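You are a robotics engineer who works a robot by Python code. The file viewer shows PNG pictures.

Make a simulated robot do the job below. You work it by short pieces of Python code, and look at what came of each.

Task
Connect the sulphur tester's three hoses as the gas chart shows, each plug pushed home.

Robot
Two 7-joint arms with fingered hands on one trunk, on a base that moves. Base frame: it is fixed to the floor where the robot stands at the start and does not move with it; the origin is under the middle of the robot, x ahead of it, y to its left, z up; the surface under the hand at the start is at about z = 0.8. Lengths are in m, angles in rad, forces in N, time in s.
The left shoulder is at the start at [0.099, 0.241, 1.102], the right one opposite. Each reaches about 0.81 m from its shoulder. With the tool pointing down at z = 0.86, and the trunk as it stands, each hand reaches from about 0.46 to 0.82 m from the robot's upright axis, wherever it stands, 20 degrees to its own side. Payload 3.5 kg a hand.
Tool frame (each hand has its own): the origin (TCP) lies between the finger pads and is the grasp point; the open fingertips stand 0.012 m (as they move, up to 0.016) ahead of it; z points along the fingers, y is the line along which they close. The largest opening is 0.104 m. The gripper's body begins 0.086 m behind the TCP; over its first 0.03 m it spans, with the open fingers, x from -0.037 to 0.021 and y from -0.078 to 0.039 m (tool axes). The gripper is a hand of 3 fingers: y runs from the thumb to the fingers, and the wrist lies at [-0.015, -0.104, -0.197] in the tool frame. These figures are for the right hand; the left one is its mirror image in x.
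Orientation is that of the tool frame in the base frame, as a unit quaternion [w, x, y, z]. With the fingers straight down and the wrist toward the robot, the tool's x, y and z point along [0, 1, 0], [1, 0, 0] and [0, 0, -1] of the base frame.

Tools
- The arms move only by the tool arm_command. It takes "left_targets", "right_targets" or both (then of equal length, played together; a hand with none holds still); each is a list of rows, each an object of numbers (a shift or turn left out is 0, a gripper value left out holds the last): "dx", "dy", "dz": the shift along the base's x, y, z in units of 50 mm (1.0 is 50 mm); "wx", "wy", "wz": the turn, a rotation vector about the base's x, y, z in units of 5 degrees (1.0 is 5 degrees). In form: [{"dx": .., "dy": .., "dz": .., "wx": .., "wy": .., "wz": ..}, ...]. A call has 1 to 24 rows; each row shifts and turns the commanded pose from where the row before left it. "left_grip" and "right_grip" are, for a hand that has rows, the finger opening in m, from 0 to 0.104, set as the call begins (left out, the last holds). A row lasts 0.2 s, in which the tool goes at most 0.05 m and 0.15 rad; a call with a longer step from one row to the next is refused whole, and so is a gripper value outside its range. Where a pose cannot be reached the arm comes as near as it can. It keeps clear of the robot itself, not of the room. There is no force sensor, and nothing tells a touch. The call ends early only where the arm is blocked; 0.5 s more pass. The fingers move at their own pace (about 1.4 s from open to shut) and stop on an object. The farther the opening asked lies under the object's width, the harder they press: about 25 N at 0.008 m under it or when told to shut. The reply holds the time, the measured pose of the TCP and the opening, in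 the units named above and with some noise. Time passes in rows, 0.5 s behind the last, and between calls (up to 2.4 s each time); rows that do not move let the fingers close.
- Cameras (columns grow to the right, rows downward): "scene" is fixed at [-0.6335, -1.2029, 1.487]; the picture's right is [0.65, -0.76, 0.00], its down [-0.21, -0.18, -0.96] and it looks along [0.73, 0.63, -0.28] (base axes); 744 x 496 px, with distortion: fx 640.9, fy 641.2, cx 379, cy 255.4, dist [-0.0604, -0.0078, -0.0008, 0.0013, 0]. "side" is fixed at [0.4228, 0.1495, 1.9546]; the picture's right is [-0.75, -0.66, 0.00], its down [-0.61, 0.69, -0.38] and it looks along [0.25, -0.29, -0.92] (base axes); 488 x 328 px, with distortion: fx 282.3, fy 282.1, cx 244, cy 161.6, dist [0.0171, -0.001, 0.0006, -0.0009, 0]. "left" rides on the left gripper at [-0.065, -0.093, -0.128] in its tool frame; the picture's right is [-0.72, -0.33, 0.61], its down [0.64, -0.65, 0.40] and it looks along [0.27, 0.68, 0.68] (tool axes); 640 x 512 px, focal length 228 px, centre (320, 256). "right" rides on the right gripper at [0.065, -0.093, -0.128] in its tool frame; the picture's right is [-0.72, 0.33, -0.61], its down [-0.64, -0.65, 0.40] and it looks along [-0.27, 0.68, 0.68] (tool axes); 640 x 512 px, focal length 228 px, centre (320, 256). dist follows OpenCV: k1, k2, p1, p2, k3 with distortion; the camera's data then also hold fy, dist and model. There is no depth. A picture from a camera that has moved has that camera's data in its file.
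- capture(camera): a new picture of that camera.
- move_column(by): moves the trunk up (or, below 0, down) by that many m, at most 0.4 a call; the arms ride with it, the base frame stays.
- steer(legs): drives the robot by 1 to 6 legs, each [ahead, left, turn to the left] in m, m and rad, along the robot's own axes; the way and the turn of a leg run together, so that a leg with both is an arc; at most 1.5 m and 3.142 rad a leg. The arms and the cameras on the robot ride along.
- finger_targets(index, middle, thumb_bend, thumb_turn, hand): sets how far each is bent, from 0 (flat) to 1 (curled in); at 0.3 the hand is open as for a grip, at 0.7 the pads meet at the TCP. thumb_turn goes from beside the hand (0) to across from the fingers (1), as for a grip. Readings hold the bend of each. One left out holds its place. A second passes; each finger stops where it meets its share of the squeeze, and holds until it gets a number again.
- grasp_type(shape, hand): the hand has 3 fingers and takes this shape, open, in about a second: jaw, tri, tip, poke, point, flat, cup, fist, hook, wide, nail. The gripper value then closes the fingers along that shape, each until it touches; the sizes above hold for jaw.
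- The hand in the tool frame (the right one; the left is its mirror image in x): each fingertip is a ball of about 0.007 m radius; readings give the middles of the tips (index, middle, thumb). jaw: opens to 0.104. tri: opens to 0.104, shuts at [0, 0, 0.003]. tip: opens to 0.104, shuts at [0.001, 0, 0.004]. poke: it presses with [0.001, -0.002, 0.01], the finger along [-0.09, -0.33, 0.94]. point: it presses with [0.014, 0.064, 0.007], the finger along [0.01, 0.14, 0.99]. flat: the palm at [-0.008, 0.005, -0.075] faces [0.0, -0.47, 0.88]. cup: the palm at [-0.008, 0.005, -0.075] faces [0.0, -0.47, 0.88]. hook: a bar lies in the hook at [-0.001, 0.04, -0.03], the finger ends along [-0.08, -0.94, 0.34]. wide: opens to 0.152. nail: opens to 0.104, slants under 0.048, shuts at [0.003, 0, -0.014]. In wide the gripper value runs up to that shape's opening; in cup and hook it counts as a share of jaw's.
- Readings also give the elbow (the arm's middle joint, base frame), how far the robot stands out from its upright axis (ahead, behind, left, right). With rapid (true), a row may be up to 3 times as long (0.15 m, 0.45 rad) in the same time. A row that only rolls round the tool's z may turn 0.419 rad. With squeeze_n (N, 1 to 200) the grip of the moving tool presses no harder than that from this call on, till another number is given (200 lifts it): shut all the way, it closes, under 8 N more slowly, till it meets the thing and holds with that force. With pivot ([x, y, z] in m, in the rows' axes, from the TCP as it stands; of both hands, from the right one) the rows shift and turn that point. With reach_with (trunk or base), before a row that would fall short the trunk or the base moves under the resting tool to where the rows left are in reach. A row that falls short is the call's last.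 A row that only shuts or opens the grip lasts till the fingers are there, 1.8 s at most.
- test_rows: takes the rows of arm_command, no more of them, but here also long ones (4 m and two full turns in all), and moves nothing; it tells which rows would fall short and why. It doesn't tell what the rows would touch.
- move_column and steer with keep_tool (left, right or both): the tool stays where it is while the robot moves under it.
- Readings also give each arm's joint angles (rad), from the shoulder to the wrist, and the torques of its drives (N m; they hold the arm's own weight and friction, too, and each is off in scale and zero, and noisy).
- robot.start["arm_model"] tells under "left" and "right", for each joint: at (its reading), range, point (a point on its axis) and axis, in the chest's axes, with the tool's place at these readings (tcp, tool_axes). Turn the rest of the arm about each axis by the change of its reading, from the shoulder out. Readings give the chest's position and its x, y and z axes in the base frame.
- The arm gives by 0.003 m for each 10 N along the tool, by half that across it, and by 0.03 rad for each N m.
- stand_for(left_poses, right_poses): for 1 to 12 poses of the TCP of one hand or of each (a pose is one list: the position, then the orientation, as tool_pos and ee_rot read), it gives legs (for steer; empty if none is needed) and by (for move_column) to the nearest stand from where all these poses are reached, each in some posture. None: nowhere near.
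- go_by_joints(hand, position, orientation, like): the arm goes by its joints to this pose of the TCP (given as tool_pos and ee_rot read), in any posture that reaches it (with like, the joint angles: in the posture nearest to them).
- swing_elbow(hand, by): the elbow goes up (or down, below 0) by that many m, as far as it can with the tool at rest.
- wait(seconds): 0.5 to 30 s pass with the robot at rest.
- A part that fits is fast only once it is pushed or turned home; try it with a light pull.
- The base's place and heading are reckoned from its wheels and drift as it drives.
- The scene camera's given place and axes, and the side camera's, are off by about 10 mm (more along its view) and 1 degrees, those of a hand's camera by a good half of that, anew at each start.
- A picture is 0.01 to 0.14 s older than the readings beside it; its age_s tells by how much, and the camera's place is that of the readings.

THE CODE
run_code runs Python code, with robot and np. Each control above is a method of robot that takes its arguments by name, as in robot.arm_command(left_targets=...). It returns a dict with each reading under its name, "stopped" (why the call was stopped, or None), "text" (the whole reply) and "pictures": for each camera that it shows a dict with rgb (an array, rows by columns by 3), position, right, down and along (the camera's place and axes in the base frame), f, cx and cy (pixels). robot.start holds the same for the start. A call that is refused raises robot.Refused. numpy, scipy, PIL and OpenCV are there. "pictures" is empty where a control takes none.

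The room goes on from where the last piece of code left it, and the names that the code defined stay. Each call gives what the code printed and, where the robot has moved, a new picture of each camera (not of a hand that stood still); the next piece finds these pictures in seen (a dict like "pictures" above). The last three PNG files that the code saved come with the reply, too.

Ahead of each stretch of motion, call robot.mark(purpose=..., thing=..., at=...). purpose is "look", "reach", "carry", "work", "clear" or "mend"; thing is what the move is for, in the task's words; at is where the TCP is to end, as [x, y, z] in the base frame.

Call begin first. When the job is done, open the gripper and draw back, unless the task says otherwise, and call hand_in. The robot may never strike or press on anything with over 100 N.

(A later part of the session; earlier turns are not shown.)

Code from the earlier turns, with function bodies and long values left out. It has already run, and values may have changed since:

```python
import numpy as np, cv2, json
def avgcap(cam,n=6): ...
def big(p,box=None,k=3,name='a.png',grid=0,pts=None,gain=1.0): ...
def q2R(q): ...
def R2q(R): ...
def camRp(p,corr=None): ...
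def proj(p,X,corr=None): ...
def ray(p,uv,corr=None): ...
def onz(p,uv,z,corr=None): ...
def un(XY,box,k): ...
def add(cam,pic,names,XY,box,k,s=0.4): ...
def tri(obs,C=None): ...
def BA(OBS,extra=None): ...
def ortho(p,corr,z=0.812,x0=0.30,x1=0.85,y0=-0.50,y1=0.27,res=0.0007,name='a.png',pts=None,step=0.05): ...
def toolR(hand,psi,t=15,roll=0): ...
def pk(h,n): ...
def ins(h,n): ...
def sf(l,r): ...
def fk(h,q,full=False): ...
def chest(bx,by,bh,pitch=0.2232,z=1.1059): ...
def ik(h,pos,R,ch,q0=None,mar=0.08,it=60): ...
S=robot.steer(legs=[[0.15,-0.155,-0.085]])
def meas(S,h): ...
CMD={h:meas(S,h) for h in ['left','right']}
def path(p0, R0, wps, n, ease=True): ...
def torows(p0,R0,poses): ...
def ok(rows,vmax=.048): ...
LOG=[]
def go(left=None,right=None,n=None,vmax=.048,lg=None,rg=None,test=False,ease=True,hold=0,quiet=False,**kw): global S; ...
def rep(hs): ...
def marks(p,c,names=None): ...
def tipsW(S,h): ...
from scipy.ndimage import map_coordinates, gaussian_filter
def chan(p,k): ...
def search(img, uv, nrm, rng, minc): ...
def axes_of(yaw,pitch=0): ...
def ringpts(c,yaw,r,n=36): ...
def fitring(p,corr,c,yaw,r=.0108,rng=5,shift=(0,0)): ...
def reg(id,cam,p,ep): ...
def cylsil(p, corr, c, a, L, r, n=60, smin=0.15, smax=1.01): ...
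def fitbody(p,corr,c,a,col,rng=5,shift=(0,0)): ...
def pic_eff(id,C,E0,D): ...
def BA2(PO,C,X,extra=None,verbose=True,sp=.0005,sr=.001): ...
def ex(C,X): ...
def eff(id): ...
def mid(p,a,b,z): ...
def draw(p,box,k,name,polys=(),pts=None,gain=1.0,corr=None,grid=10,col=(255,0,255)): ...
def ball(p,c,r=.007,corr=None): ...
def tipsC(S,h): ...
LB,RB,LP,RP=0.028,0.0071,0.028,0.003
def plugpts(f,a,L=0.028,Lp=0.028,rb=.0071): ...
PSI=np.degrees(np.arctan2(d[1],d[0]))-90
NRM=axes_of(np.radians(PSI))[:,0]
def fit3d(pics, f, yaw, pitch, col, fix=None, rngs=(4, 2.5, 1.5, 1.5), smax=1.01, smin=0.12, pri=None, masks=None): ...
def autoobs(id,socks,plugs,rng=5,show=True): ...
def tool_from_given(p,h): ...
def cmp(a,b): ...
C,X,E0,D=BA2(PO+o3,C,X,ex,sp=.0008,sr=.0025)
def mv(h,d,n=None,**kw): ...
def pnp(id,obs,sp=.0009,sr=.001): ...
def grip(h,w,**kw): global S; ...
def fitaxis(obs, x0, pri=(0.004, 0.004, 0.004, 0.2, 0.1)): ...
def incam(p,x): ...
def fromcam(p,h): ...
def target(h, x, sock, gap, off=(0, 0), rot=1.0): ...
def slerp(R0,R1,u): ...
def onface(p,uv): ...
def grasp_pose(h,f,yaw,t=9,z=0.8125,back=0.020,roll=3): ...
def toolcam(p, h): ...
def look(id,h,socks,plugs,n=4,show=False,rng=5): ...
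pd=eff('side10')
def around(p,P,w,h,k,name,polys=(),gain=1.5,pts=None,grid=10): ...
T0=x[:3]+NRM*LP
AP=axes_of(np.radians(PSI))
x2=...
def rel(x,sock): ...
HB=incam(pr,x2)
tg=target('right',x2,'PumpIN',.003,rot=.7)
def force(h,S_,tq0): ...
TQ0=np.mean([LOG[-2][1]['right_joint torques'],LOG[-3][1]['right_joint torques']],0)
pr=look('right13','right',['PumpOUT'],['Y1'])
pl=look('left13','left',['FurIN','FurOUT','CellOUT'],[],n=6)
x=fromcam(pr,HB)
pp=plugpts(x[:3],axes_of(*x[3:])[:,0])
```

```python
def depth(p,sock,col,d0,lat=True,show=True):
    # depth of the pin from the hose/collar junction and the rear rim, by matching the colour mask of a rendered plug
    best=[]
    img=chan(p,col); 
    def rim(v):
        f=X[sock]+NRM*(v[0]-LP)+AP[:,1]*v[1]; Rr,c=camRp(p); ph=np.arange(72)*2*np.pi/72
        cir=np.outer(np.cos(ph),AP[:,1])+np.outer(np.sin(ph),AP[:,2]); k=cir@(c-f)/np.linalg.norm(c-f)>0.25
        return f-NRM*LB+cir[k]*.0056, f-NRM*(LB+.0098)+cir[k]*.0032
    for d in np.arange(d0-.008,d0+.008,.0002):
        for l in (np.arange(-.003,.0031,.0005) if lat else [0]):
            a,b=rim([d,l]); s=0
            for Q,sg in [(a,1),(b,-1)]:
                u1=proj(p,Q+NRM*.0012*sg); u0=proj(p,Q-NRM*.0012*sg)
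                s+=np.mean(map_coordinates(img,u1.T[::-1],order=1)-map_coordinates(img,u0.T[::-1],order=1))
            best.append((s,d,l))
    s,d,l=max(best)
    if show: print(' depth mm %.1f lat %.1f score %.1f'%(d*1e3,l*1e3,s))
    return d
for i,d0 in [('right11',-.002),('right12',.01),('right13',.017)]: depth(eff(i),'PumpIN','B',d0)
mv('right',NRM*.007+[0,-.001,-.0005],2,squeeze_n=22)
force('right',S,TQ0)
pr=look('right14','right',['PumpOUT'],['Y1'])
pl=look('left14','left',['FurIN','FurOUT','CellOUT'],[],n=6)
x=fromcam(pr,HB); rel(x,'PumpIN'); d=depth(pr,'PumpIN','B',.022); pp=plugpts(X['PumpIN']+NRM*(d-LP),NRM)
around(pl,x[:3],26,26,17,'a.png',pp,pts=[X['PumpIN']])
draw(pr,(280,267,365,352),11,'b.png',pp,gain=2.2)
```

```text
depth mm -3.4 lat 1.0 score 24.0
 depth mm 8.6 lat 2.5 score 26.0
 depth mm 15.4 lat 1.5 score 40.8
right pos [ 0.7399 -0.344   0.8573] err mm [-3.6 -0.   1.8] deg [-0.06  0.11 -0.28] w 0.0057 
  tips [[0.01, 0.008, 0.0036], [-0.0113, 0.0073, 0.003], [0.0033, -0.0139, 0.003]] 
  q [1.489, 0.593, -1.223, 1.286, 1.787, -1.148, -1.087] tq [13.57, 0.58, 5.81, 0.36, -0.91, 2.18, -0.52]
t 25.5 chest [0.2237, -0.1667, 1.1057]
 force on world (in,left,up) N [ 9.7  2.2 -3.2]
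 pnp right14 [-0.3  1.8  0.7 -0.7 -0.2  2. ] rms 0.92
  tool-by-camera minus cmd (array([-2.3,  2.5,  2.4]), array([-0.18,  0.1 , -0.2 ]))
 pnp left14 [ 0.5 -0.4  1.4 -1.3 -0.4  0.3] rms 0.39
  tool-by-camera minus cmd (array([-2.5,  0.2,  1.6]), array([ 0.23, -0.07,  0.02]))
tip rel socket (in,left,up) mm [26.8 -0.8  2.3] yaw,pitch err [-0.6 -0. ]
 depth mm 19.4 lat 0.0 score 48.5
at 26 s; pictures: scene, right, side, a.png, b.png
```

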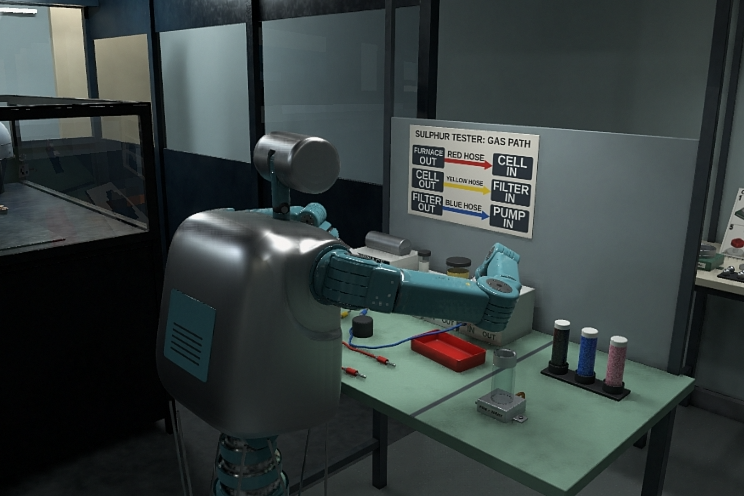

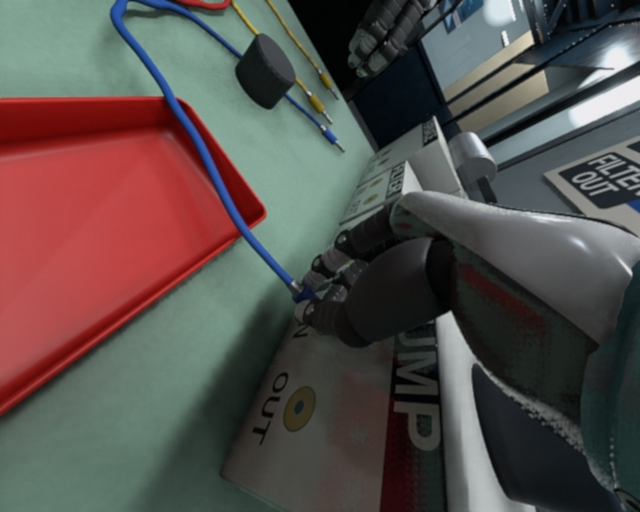

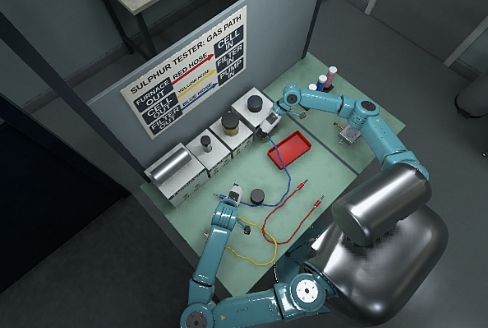

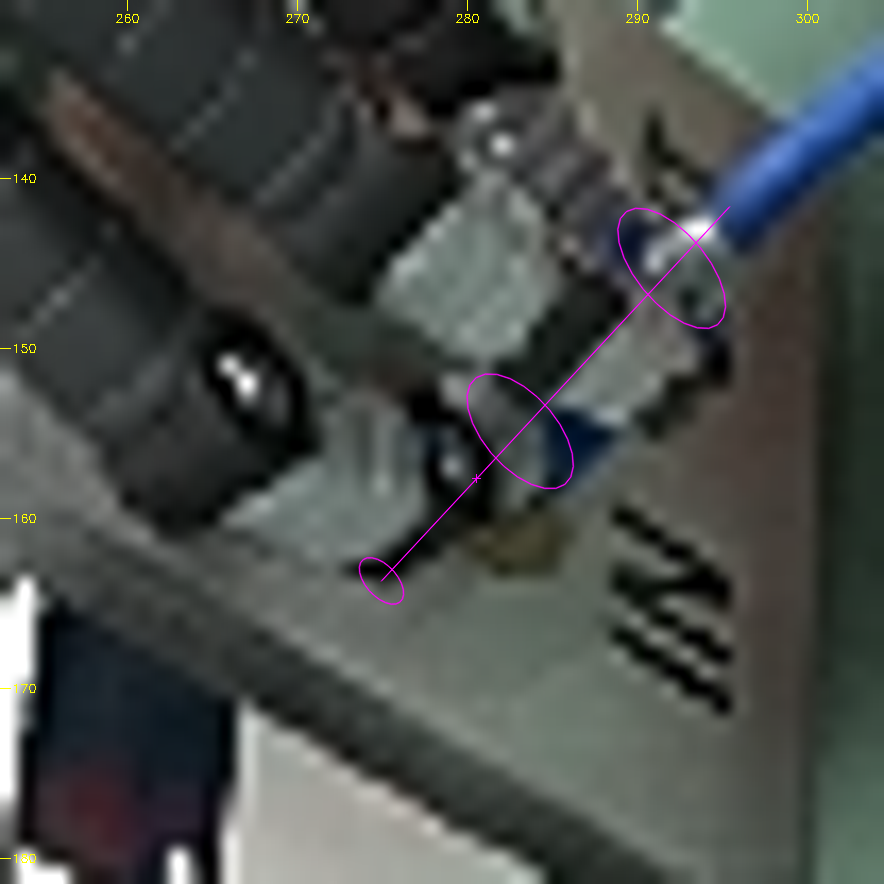

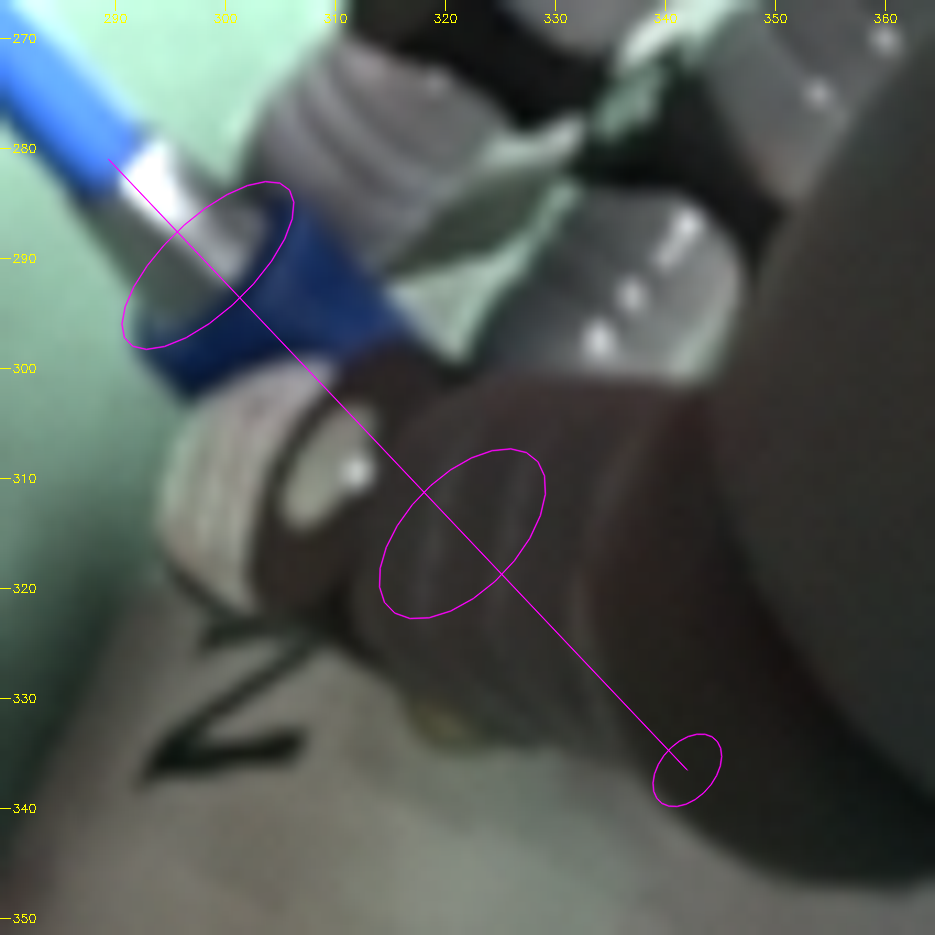

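```python
mv('right',NRM*.004+[0,0,0.0003],2,squeeze_n=25)
force('right',S,TQ0)
pr=look('right15','right',['PumpOUT'],['Y1'])
pl=look('left15','left',['FurIN','FurOUT','CellOUT'],[],n=6)
x=fromcam(pr,HB); rel(x,'PumpIN'); d=depth(pr,'PumpIN','B',.022); pp=plugpts(X['PumpIN']+NRM*(d+.0012-LP),NRM)
around(pl,x[:3],26,26,17,'a.png',pp,pts=[X['PumpIN']])
draw(pr,(275,262,360,347),11,'b.png',pp,gain=2.2)
```

```text
right pos [ 0.7467 -0.3446  0.8629] err mm [-0.7 -0.3  7.1] deg [ 0.02 -0.24 -0.05] w 0.0064 
  tips [[0.0037, 0.0035, 0.0023], [-0.01, 0.0049, 0.0032], [-0.0027, -0.0075, 0.0012]] 
  q [1.499, 0.579, -1.216, 1.255, 1.792, -1.157, -1.105] tq [8.19, 0.31, 1.75, 0.3, -0.96, 0.7, -0.4]
t 26.5 chest [0.2234, -0.1666, 1.1059]
 force on world (in,left,up) N [  5.    2.3 -11.6]
 pnp right15 [-0.9  1.  -0.4 -0.9  0.   1.6] rms 0.86
  tool-by-camera minus cmd (array([-0.5,  2.5,  6.4]), array([-0.03, -0.23, -0.09]))
 pnp left15 [ 0.4 -0.3  1.5 -1.3 -0.4  0.2] rms 0.38
  tool-by-camera minus cmd (array([-2.7,  0.4,  1.9]), array([ 0.23, -0.09,  0.03]))
tip rel socket (in,left,up) mm [32.7 -0.6  6.9] yaw,pitch err [-0.5  0.3]
 depth mm 21.2 lat 0.0 score 55.7
at 27 s; pictures: scene, right, side, a.png, b.png
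```

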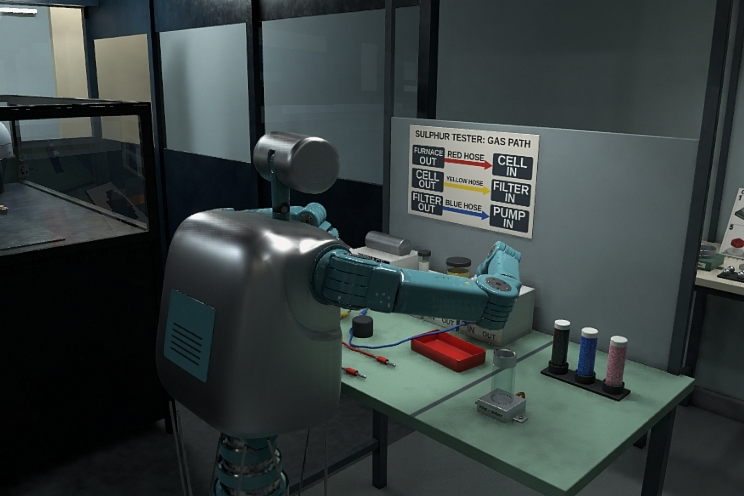

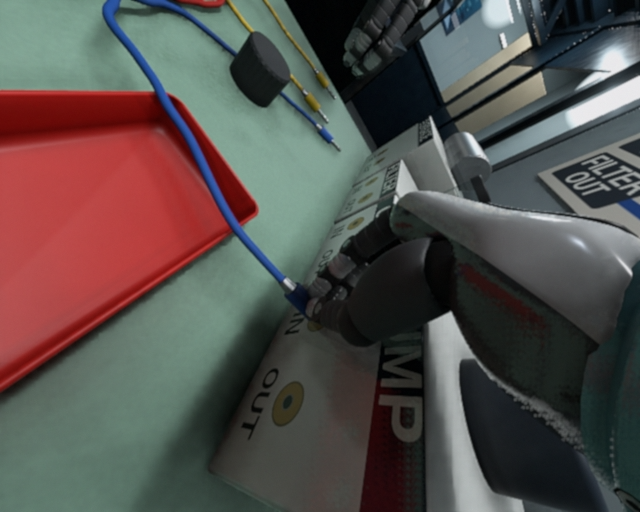

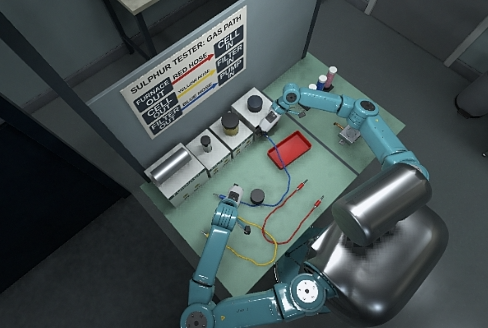

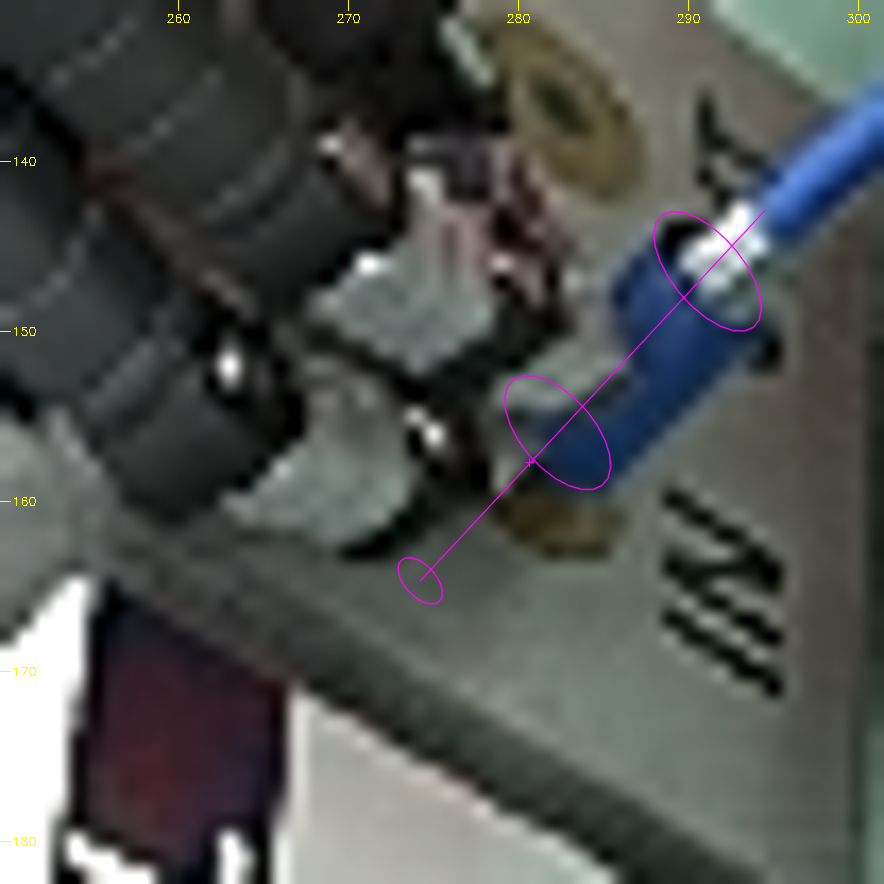

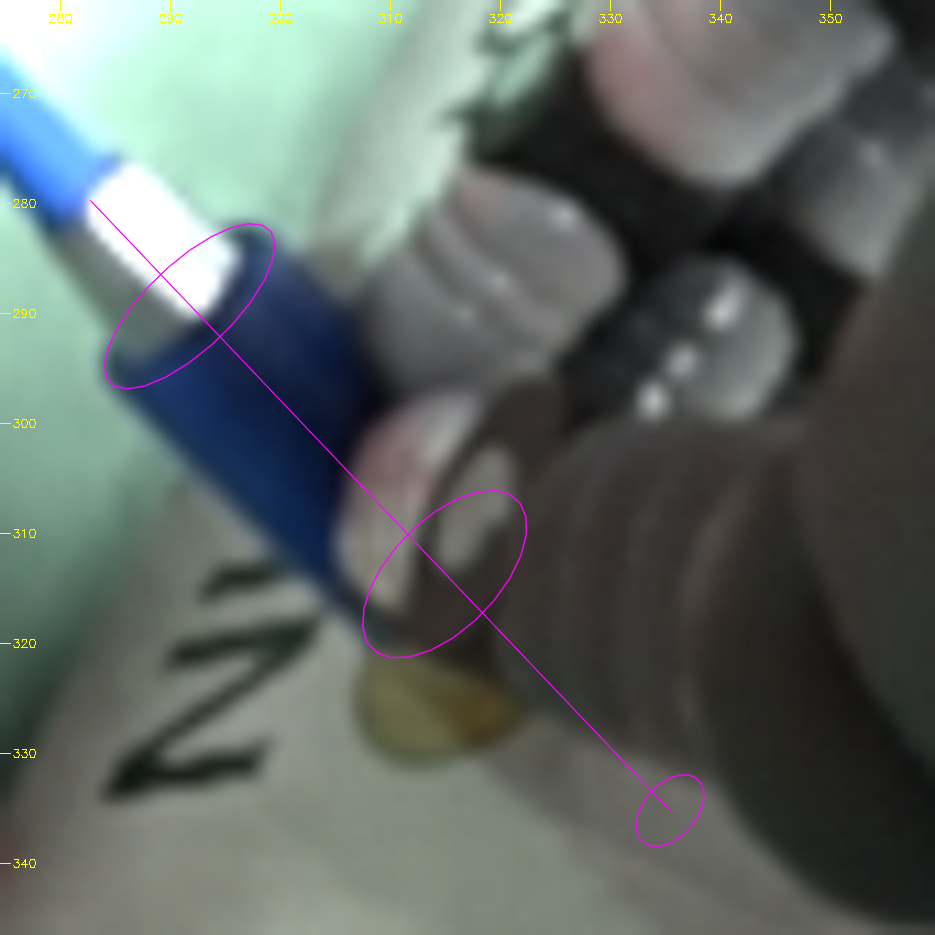

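```python
p0,R0=CMD['right']; p1=p0-NRM*.0185+[0,.0005,-.002]
robot.mark(purpose='mend',thing='blue hose plug in PUMP IN',at=[float(v) for v in p1])
grip('right',0.028,squeeze_n=12)
go(right=[(p1,R0)],n=2)
force('right',S,TQ0)
pr=look('right16','right',['PumpOUT'],['Y1'])
pl=look('left16','left',['FurIN','FurOUT','CellOUT'],[],n=6)
x=fromcam(pr,HB); rel(x,'PumpIN'); d=depth(pr,'PumpIN','B',.022); pp=plugpts(X['PumpIN']+NRM*(d+.0012-LP),NRM)
around(pl,x[:3],26,26,17,'a.png',pp,pts=[X['PumpIN']])
draw(pr,(280,262,365,352),11,'b.png',pp,gain=2.2)
```

```text
right pos [ 0.747  -0.3438  0.856 ] err mm [-0.4  0.5  0.2] deg [-0.11 -0.12  0.17] w 0.029 
  tips [[0.0061, 0.0206, 0.0041], [-0.0113, 0.0242, 0.0035], [0.0002, -0.0219, 0.0031]] 
  q [1.491, 0.576, -1.22, 1.248, 1.791, -1.155, -1.115] tq [13.33, 0.79, 6.01, 1.62, 0.09, 1.25, -0.18]
t 27.9 chest [0.2232, -0.166, 1.1057]
right pos [ 0.7299 -0.3423  0.8538] err mm [ 0.9 -0.1 -0. ] deg [-0.22 -0.34 -0.07] w 0.0277 
  tips [[0.0061, 0.0206, 0.0041], [-0.0105, 0.0222, 0.0041], [0.0002, -0.0219, 0.0031]] 
  q [1.468, 0.63, -1.222, 1.368, 1.766, -1.126, -1.051] tq [11.97, 1.42, 5.65, 1.76, 0.47, 0.34, -0.06]
t 28.7 chest [0.2237, -0.1659, 1.1056]
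 force on world (in,left,up) N [-1.  -0.3  0.5]
 pnp right16 [-0.2  0.7  0.3 -0.6 -0.1  1. ] rms 0.55
  tool-by-camera minus cmd (array([1. , 2. , 0.2]), array([-0.27, -0.1 , -0.08]))
 pnp left16 [ 0.5  0.5 -0.1 -0.7 -0.   0.6] rms 0.33
  tool-by-camera minus cmd (array([-1.7,  0.2,  1.3]), array([0.21, 0.04, 0.02]))
tip rel socket (in,left,up) mm [15.7 -0.4 -1.4] yaw,pitch err [-0.4  0.2]
 depth mm 21.2 lat 0.5 score 27.7
at 29 s; pictures: scene, right, side, a.png, b.png
```

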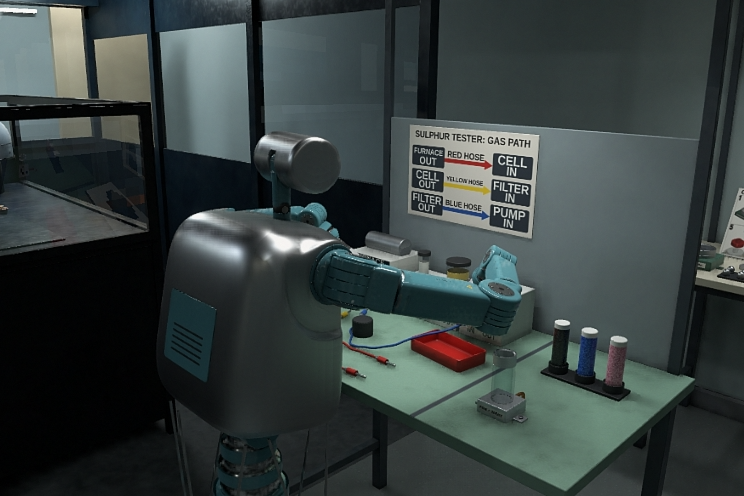

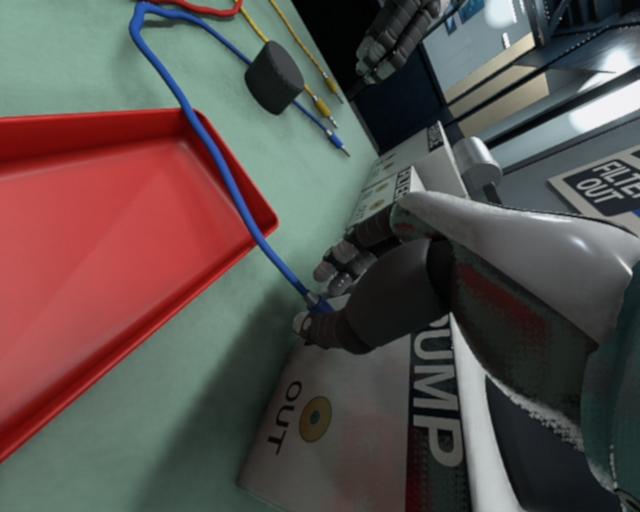

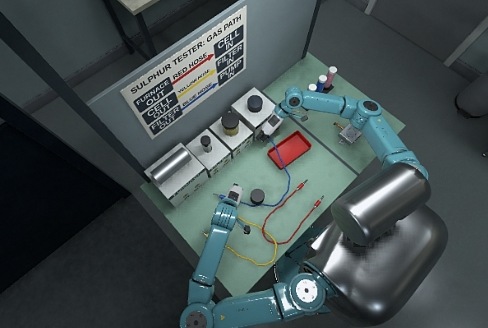

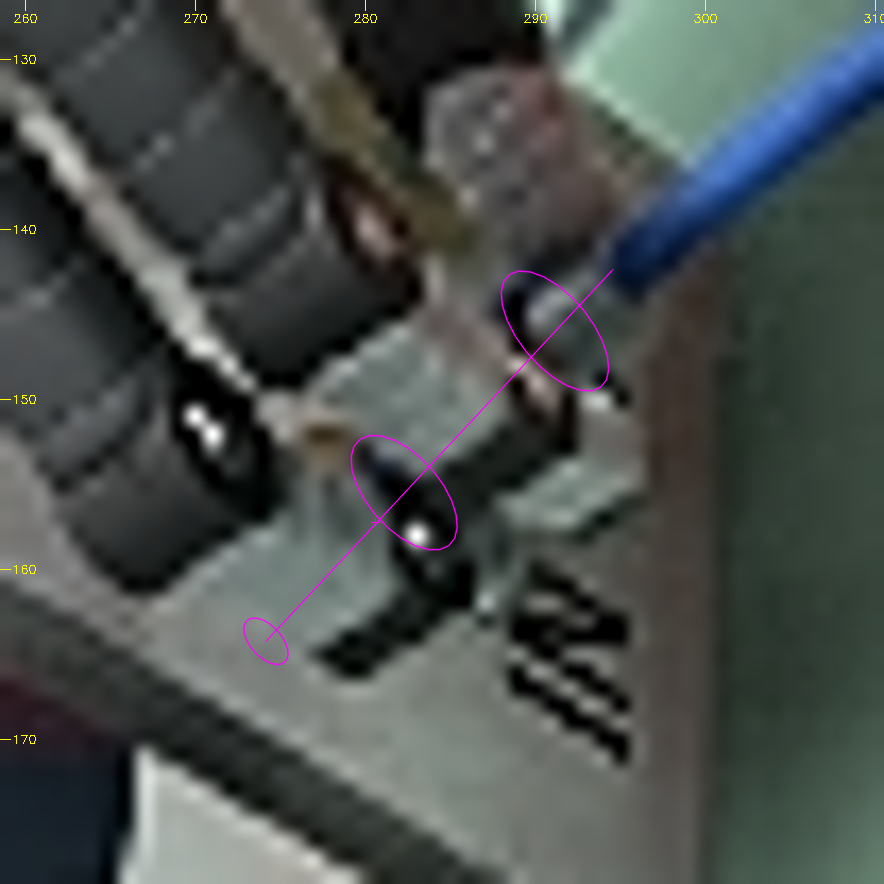

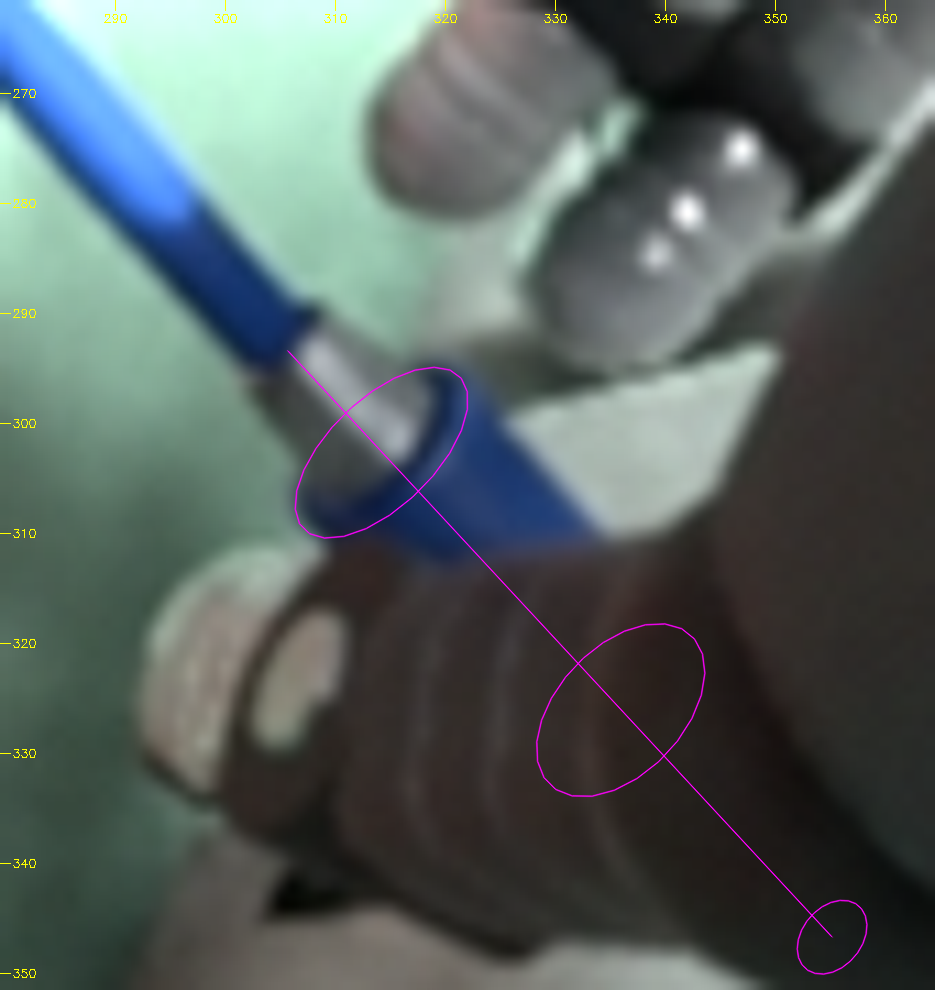

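```python
mv('right',-AP[:,1]*.0022+[0,0,-.0015],1,quiet=True)
grip('right',0.0,squeeze_n=16)
force('right',S,TQ0)
robot.mark(purpose='work',thing='blue hose plug into PUMP IN',at=[float(v) for v in CMD['right'][0]+NRM*.012])
mv('right',NRM*.011,3)
force('right',S,TQ0)
pr=look('right17','right',['PumpOUT'],['Y1'])
pl=look('left17','left',['FurIN','FurOUT','CellOUT'],[],n=6)
x=fromcam(pr,HB); rel(x,'PumpIN'); d=depth(pr,'PumpIN','B',.024); pp=plugpts(X['PumpIN']+NRM*(d+.0012-LP),NRM)
around(pl,x[:3],26,26,17,'a.png',pp,pts=[X['PumpIN']])
draw(pr,(280,262,365,352),11,'b.png',pp,gain=2.2)
```

```text
right pos [ 0.7291 -0.3435  0.8533] err mm [0.3 0.9 1. ] deg [-0.08 -0.12 -0.17] w 0.0077 
  tips [[0.0055, 0.0091, 0.0034], [-0.0117, 0.0129, 0.0043], [-0.0001, -0.016, 0.0043]] 
  q [1.464, 0.634, -1.22, 1.367, 1.77, -1.127, -1.056] tq [12.05, 1.42, 5.44, 1.81, 0.18, 0.45, -0.08]
t 30.6 chest [0.2235, -0.1657, 1.1057]
 force on world (in,left,up) N [ 0.  -0.3 -0.3]
right pos [ 0.7342 -0.3446  0.8523] err mm [-5.6  0.7 -0. ] deg [-0.1   0.45  0.3 ] w 0.0077 
  tips [[0.0056, 0.0085, 0.0024], [-0.0102, 0.0111, 0.0039], [0.002, -0.0131, 0.0033]] 
  q [1.47, 0.606, -1.215, 1.309, 1.78, -1.148, -1.089] tq [15.41, 1.31, 7.46, -0.68, -1.21, 2.82, -0.55]
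t 31.8 chest [0.2226, -0.1661, 1.1066]
 force on world (in,left,up) N [12.6  1.1 -0.7]
 pnp right17 [-0.   1.5  0.3 -0.7 -0.2  1.1] rms 0.65
  tool-by-camera minus cmd (array([-5. ,  3. , -0.2]), array([-0.22,  0.34,  0.32]))
 pnp left17 [-1.2  0.6  0.3 -0.2  0.1  0.1] rms 0.17
  tool-by-camera minus cmd (array([-2.3,  0.6,  1.7]), array([ 0.16,  0.  , -0.06]))
tip rel socket (in,left,up) mm [20.6 -1.8 -3.7] yaw,pitch err [-0.  -0.3]
 depth mm 25.0 lat 2.5 score 15.0
at 32 s; pictures: scene, right, side, a.png, b.png
```

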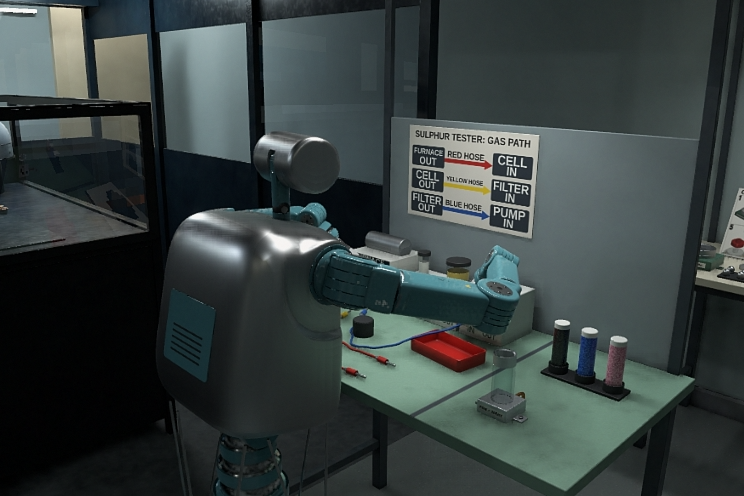

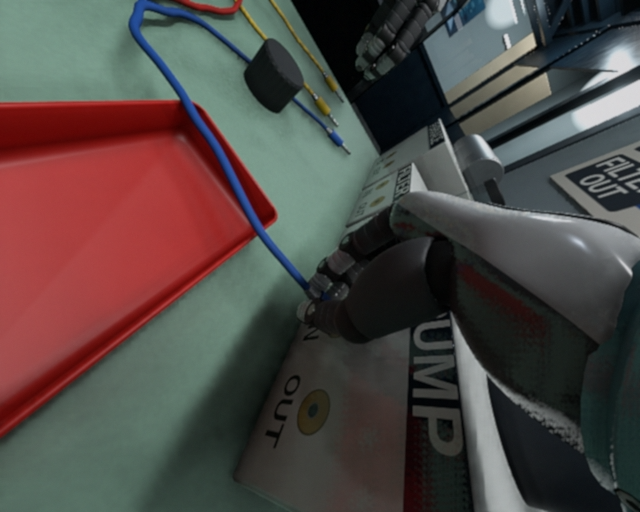

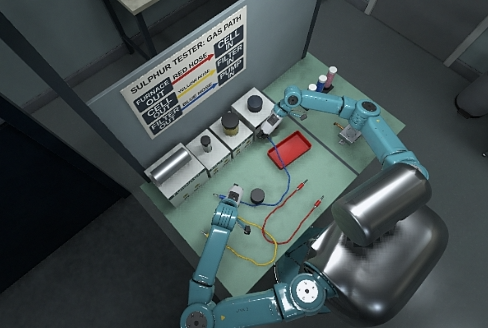

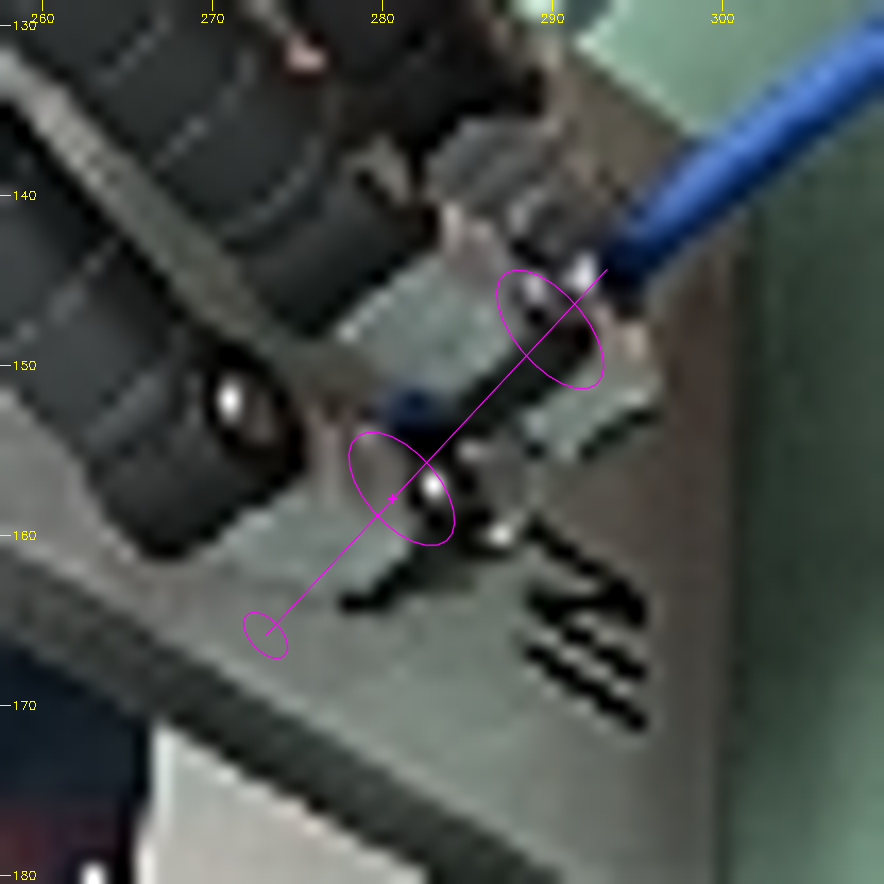

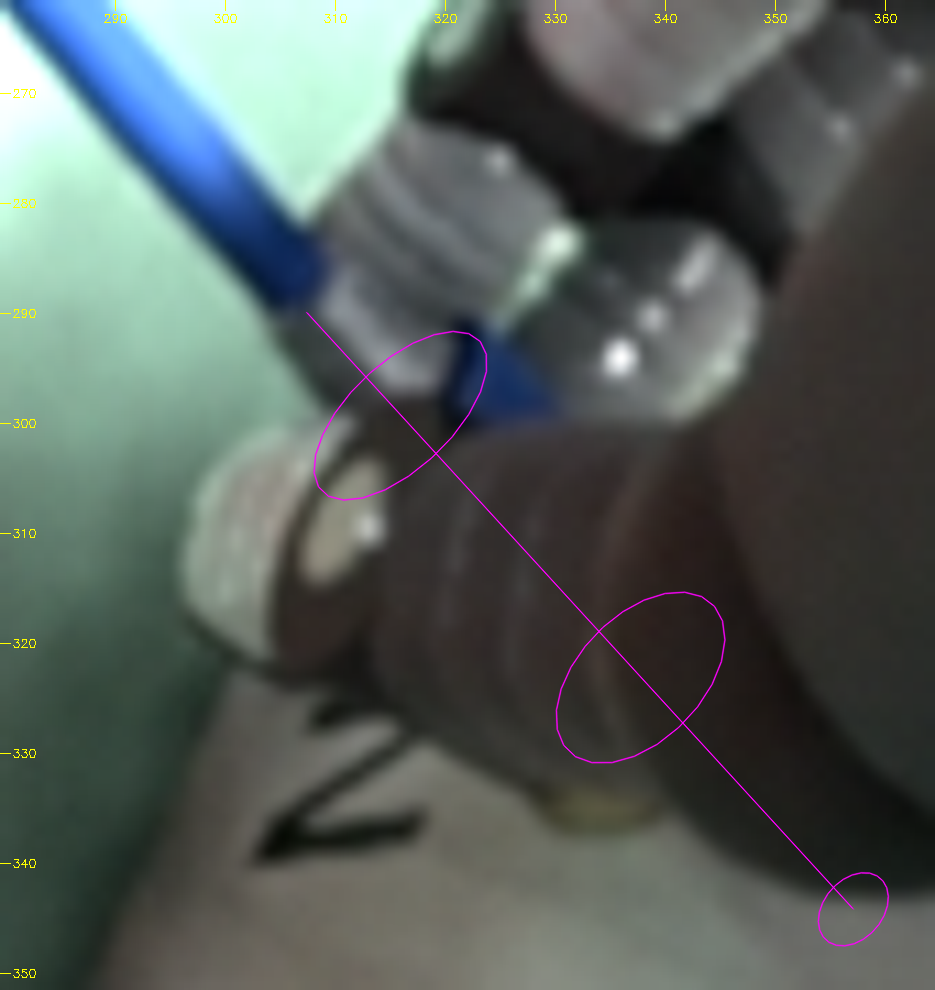

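```python
mv('right',NRM*.007,2)
force('right',S,TQ0)
pr=look('right18','right',['PumpOUT'],['Y1'])
pl=look('left18','left',['FurIN','FurOUT','CellOUT'],[],n=6)
x=fromcam(pr,HB); rel(x,'PumpIN'); d=depth(pr,'PumpIN','B',.026); pp=plugpts(X['PumpIN']+NRM*(.028-LP),NRM)
around(pl,x[:3],26,26,17,'a.png',pp,pts=[X['PumpIN']])
draw(pr,(280,262,365,352),11,'b.png',pp,gain=2.2)
```

```text
right pos [ 0.7376 -0.3444  0.8522] err mm [-9.1  1.6 -0.1] deg [-0.12  0.56  0.53] w 0.0078 
  tips [[0.0055, 0.0089, 0.0041], [-0.0102, 0.0111, 0.0039], [0.0027, -0.0134, 0.0032]] 
  q [1.473, 0.586, -1.211, 1.271, 1.785, -1.164, -1.108] tq [17.36, 2.22, 8.71, -2.23, -2.16, 4.48, -0.87]
t 32.4 chest [0.2221, -0.1674, 1.1059]
 force on world (in,left,up) N [21.2  1.4 -1. ]
 pnp right18 [ 1.1  0.9  0.9 -0.9 -0.4  0.8] rms 0.63
  tool-by-camera minus cmd (array([-8. ,  3.7, -0.7]), array([-0.24,  0.74,  0.62]))
 pnp left18 [-0.1  0.1  2.  -0.6 -0.4 -0.1] rms 0.34
  tool-by-camera minus cmd (array([-3.4,  0.1,  2.3]), array([ 0.23, -0.05,  0.05]))
tip rel socket (in,left,up) mm [24.6 -1.1 -4.5] yaw,pitch err [ 0.2 -0.7]
 depth mm 27.4 lat 2.0 score 15.9
at 32 s; pictures: scene, right, side, a.png, b.png
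```

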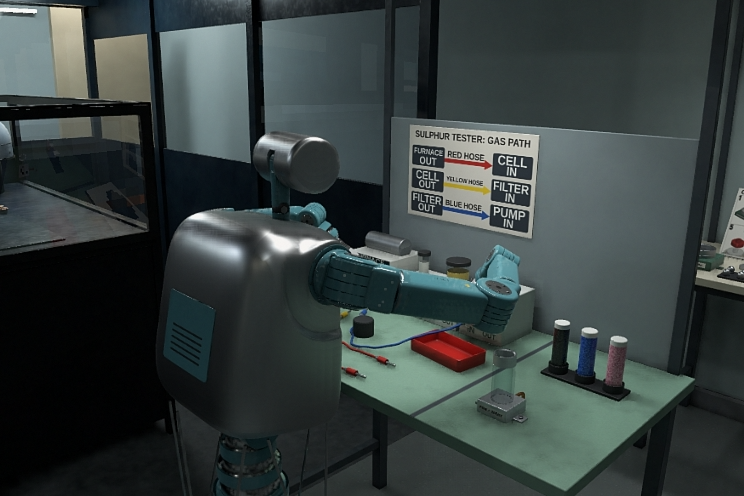

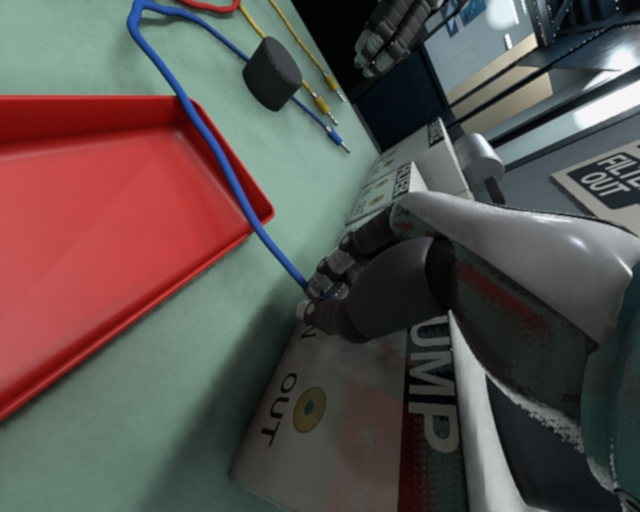

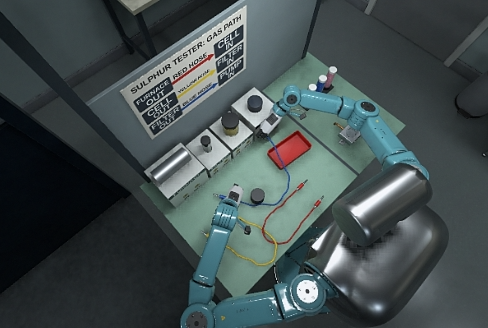

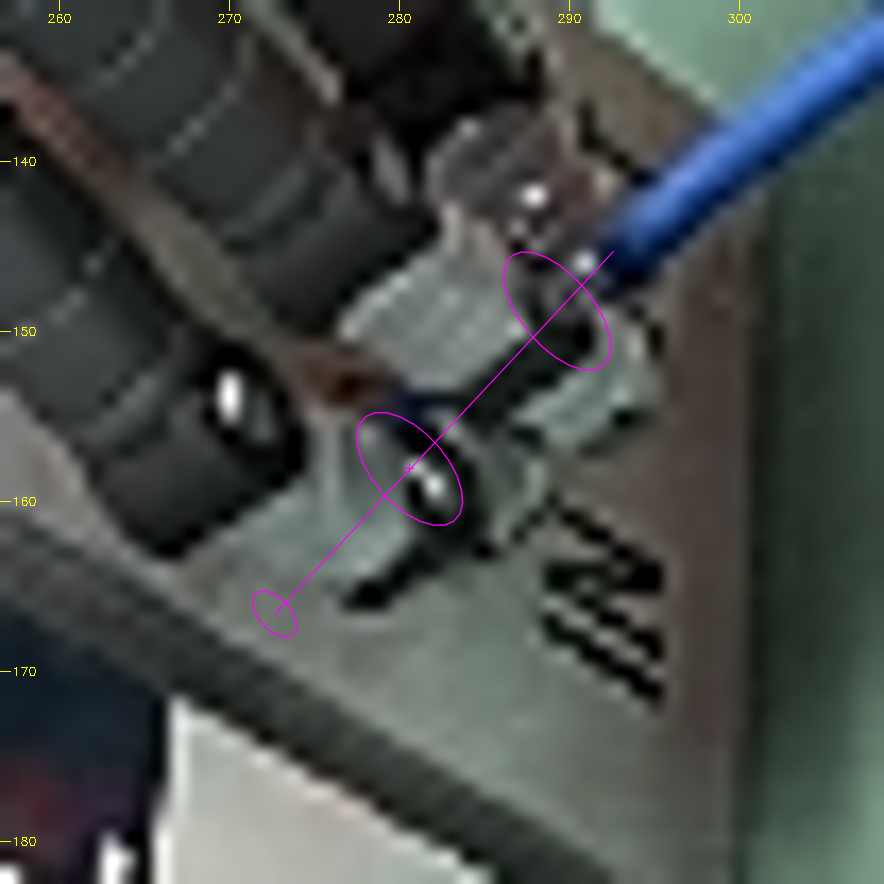

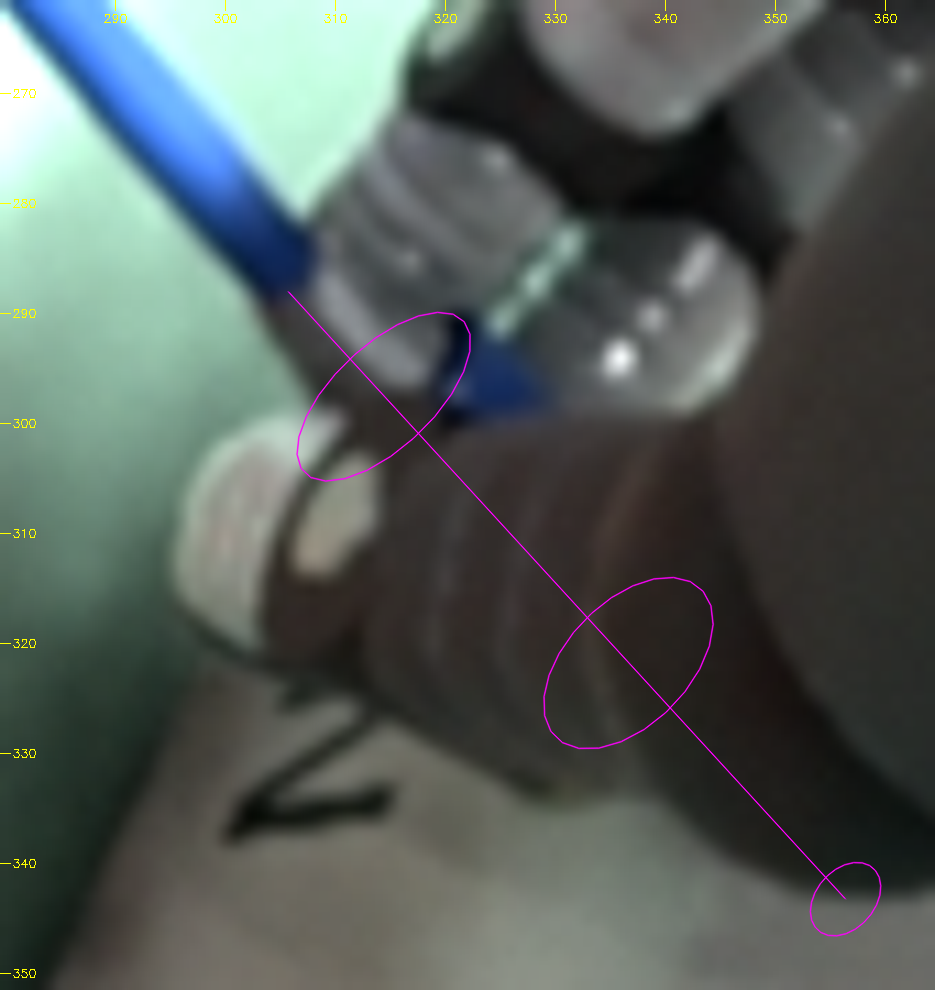

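```python
robot.mark(purpose='work',thing='light pull on the blue plug in PUMP IN',at=[float(v) for v in CMD['right'][0]-NRM*.014])
mv('right',-NRM*.014,3)
force('right',S,TQ0)
pr=look('right19','right',['PumpOUT'],['Y1'])
x=fromcam(pr,HB); rel(x,'PumpIN'); d=depth(pr,'PumpIN','B',.026)
draw(pr,(280,262,365,352),11,'b.png',pp,gain=2.2)
pl=look('left19','left',['FurIN','FurOUT','CellOUT'],[],n=6)
big(pl,None,2,'a.png')
```

```text
right pos [ 0.7347 -0.3446  0.852 ] err mm [ 1.9  0.1 -0.3] deg [-0.23 -0.35  0.04] w 0.0068 
  tips [[0.0057, 0.0082, 0.0023], [-0.0125, 0.0106, 0.0037], [0.0011, -0.0132, 0.0027]] 
  q [1.464, 0.618, -1.208, 1.335, 1.765, -1.138, -1.075] tq [10.89, 1.43, 5.11, 3.02, 0.83, -0.15, 0.13]
t 33.3 chest [0.2254, -0.1656, 1.1066]
 force on world (in,left,up) N [-4.2  0.   0.4]
 pnp right19 [ 0.8  0.3 -0.5 -2.  -0.4  0.7] rms 1.02
  tool-by-camera minus cmd (array([ 3.5,  2. , -0.2]), array([-0.23, -0.15,  0.01]))
tip rel socket (in,left,up) mm [22.2 -2.4 -3.3] yaw,pitch err [-0.4  0.2]
 depth mm 27.8 lat 2.0 score 22.1
 pnp left19 [ 0.3  0.1  1.6 -1.  -0.4  0.2] rms 0.42
  tool-by-camera minus cmd (array([-1.2,  0.2,  1.3]), array([0.24, 0.12, 0.08]))
at 33 s; pictures: scene, side, b.png, a.png
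```

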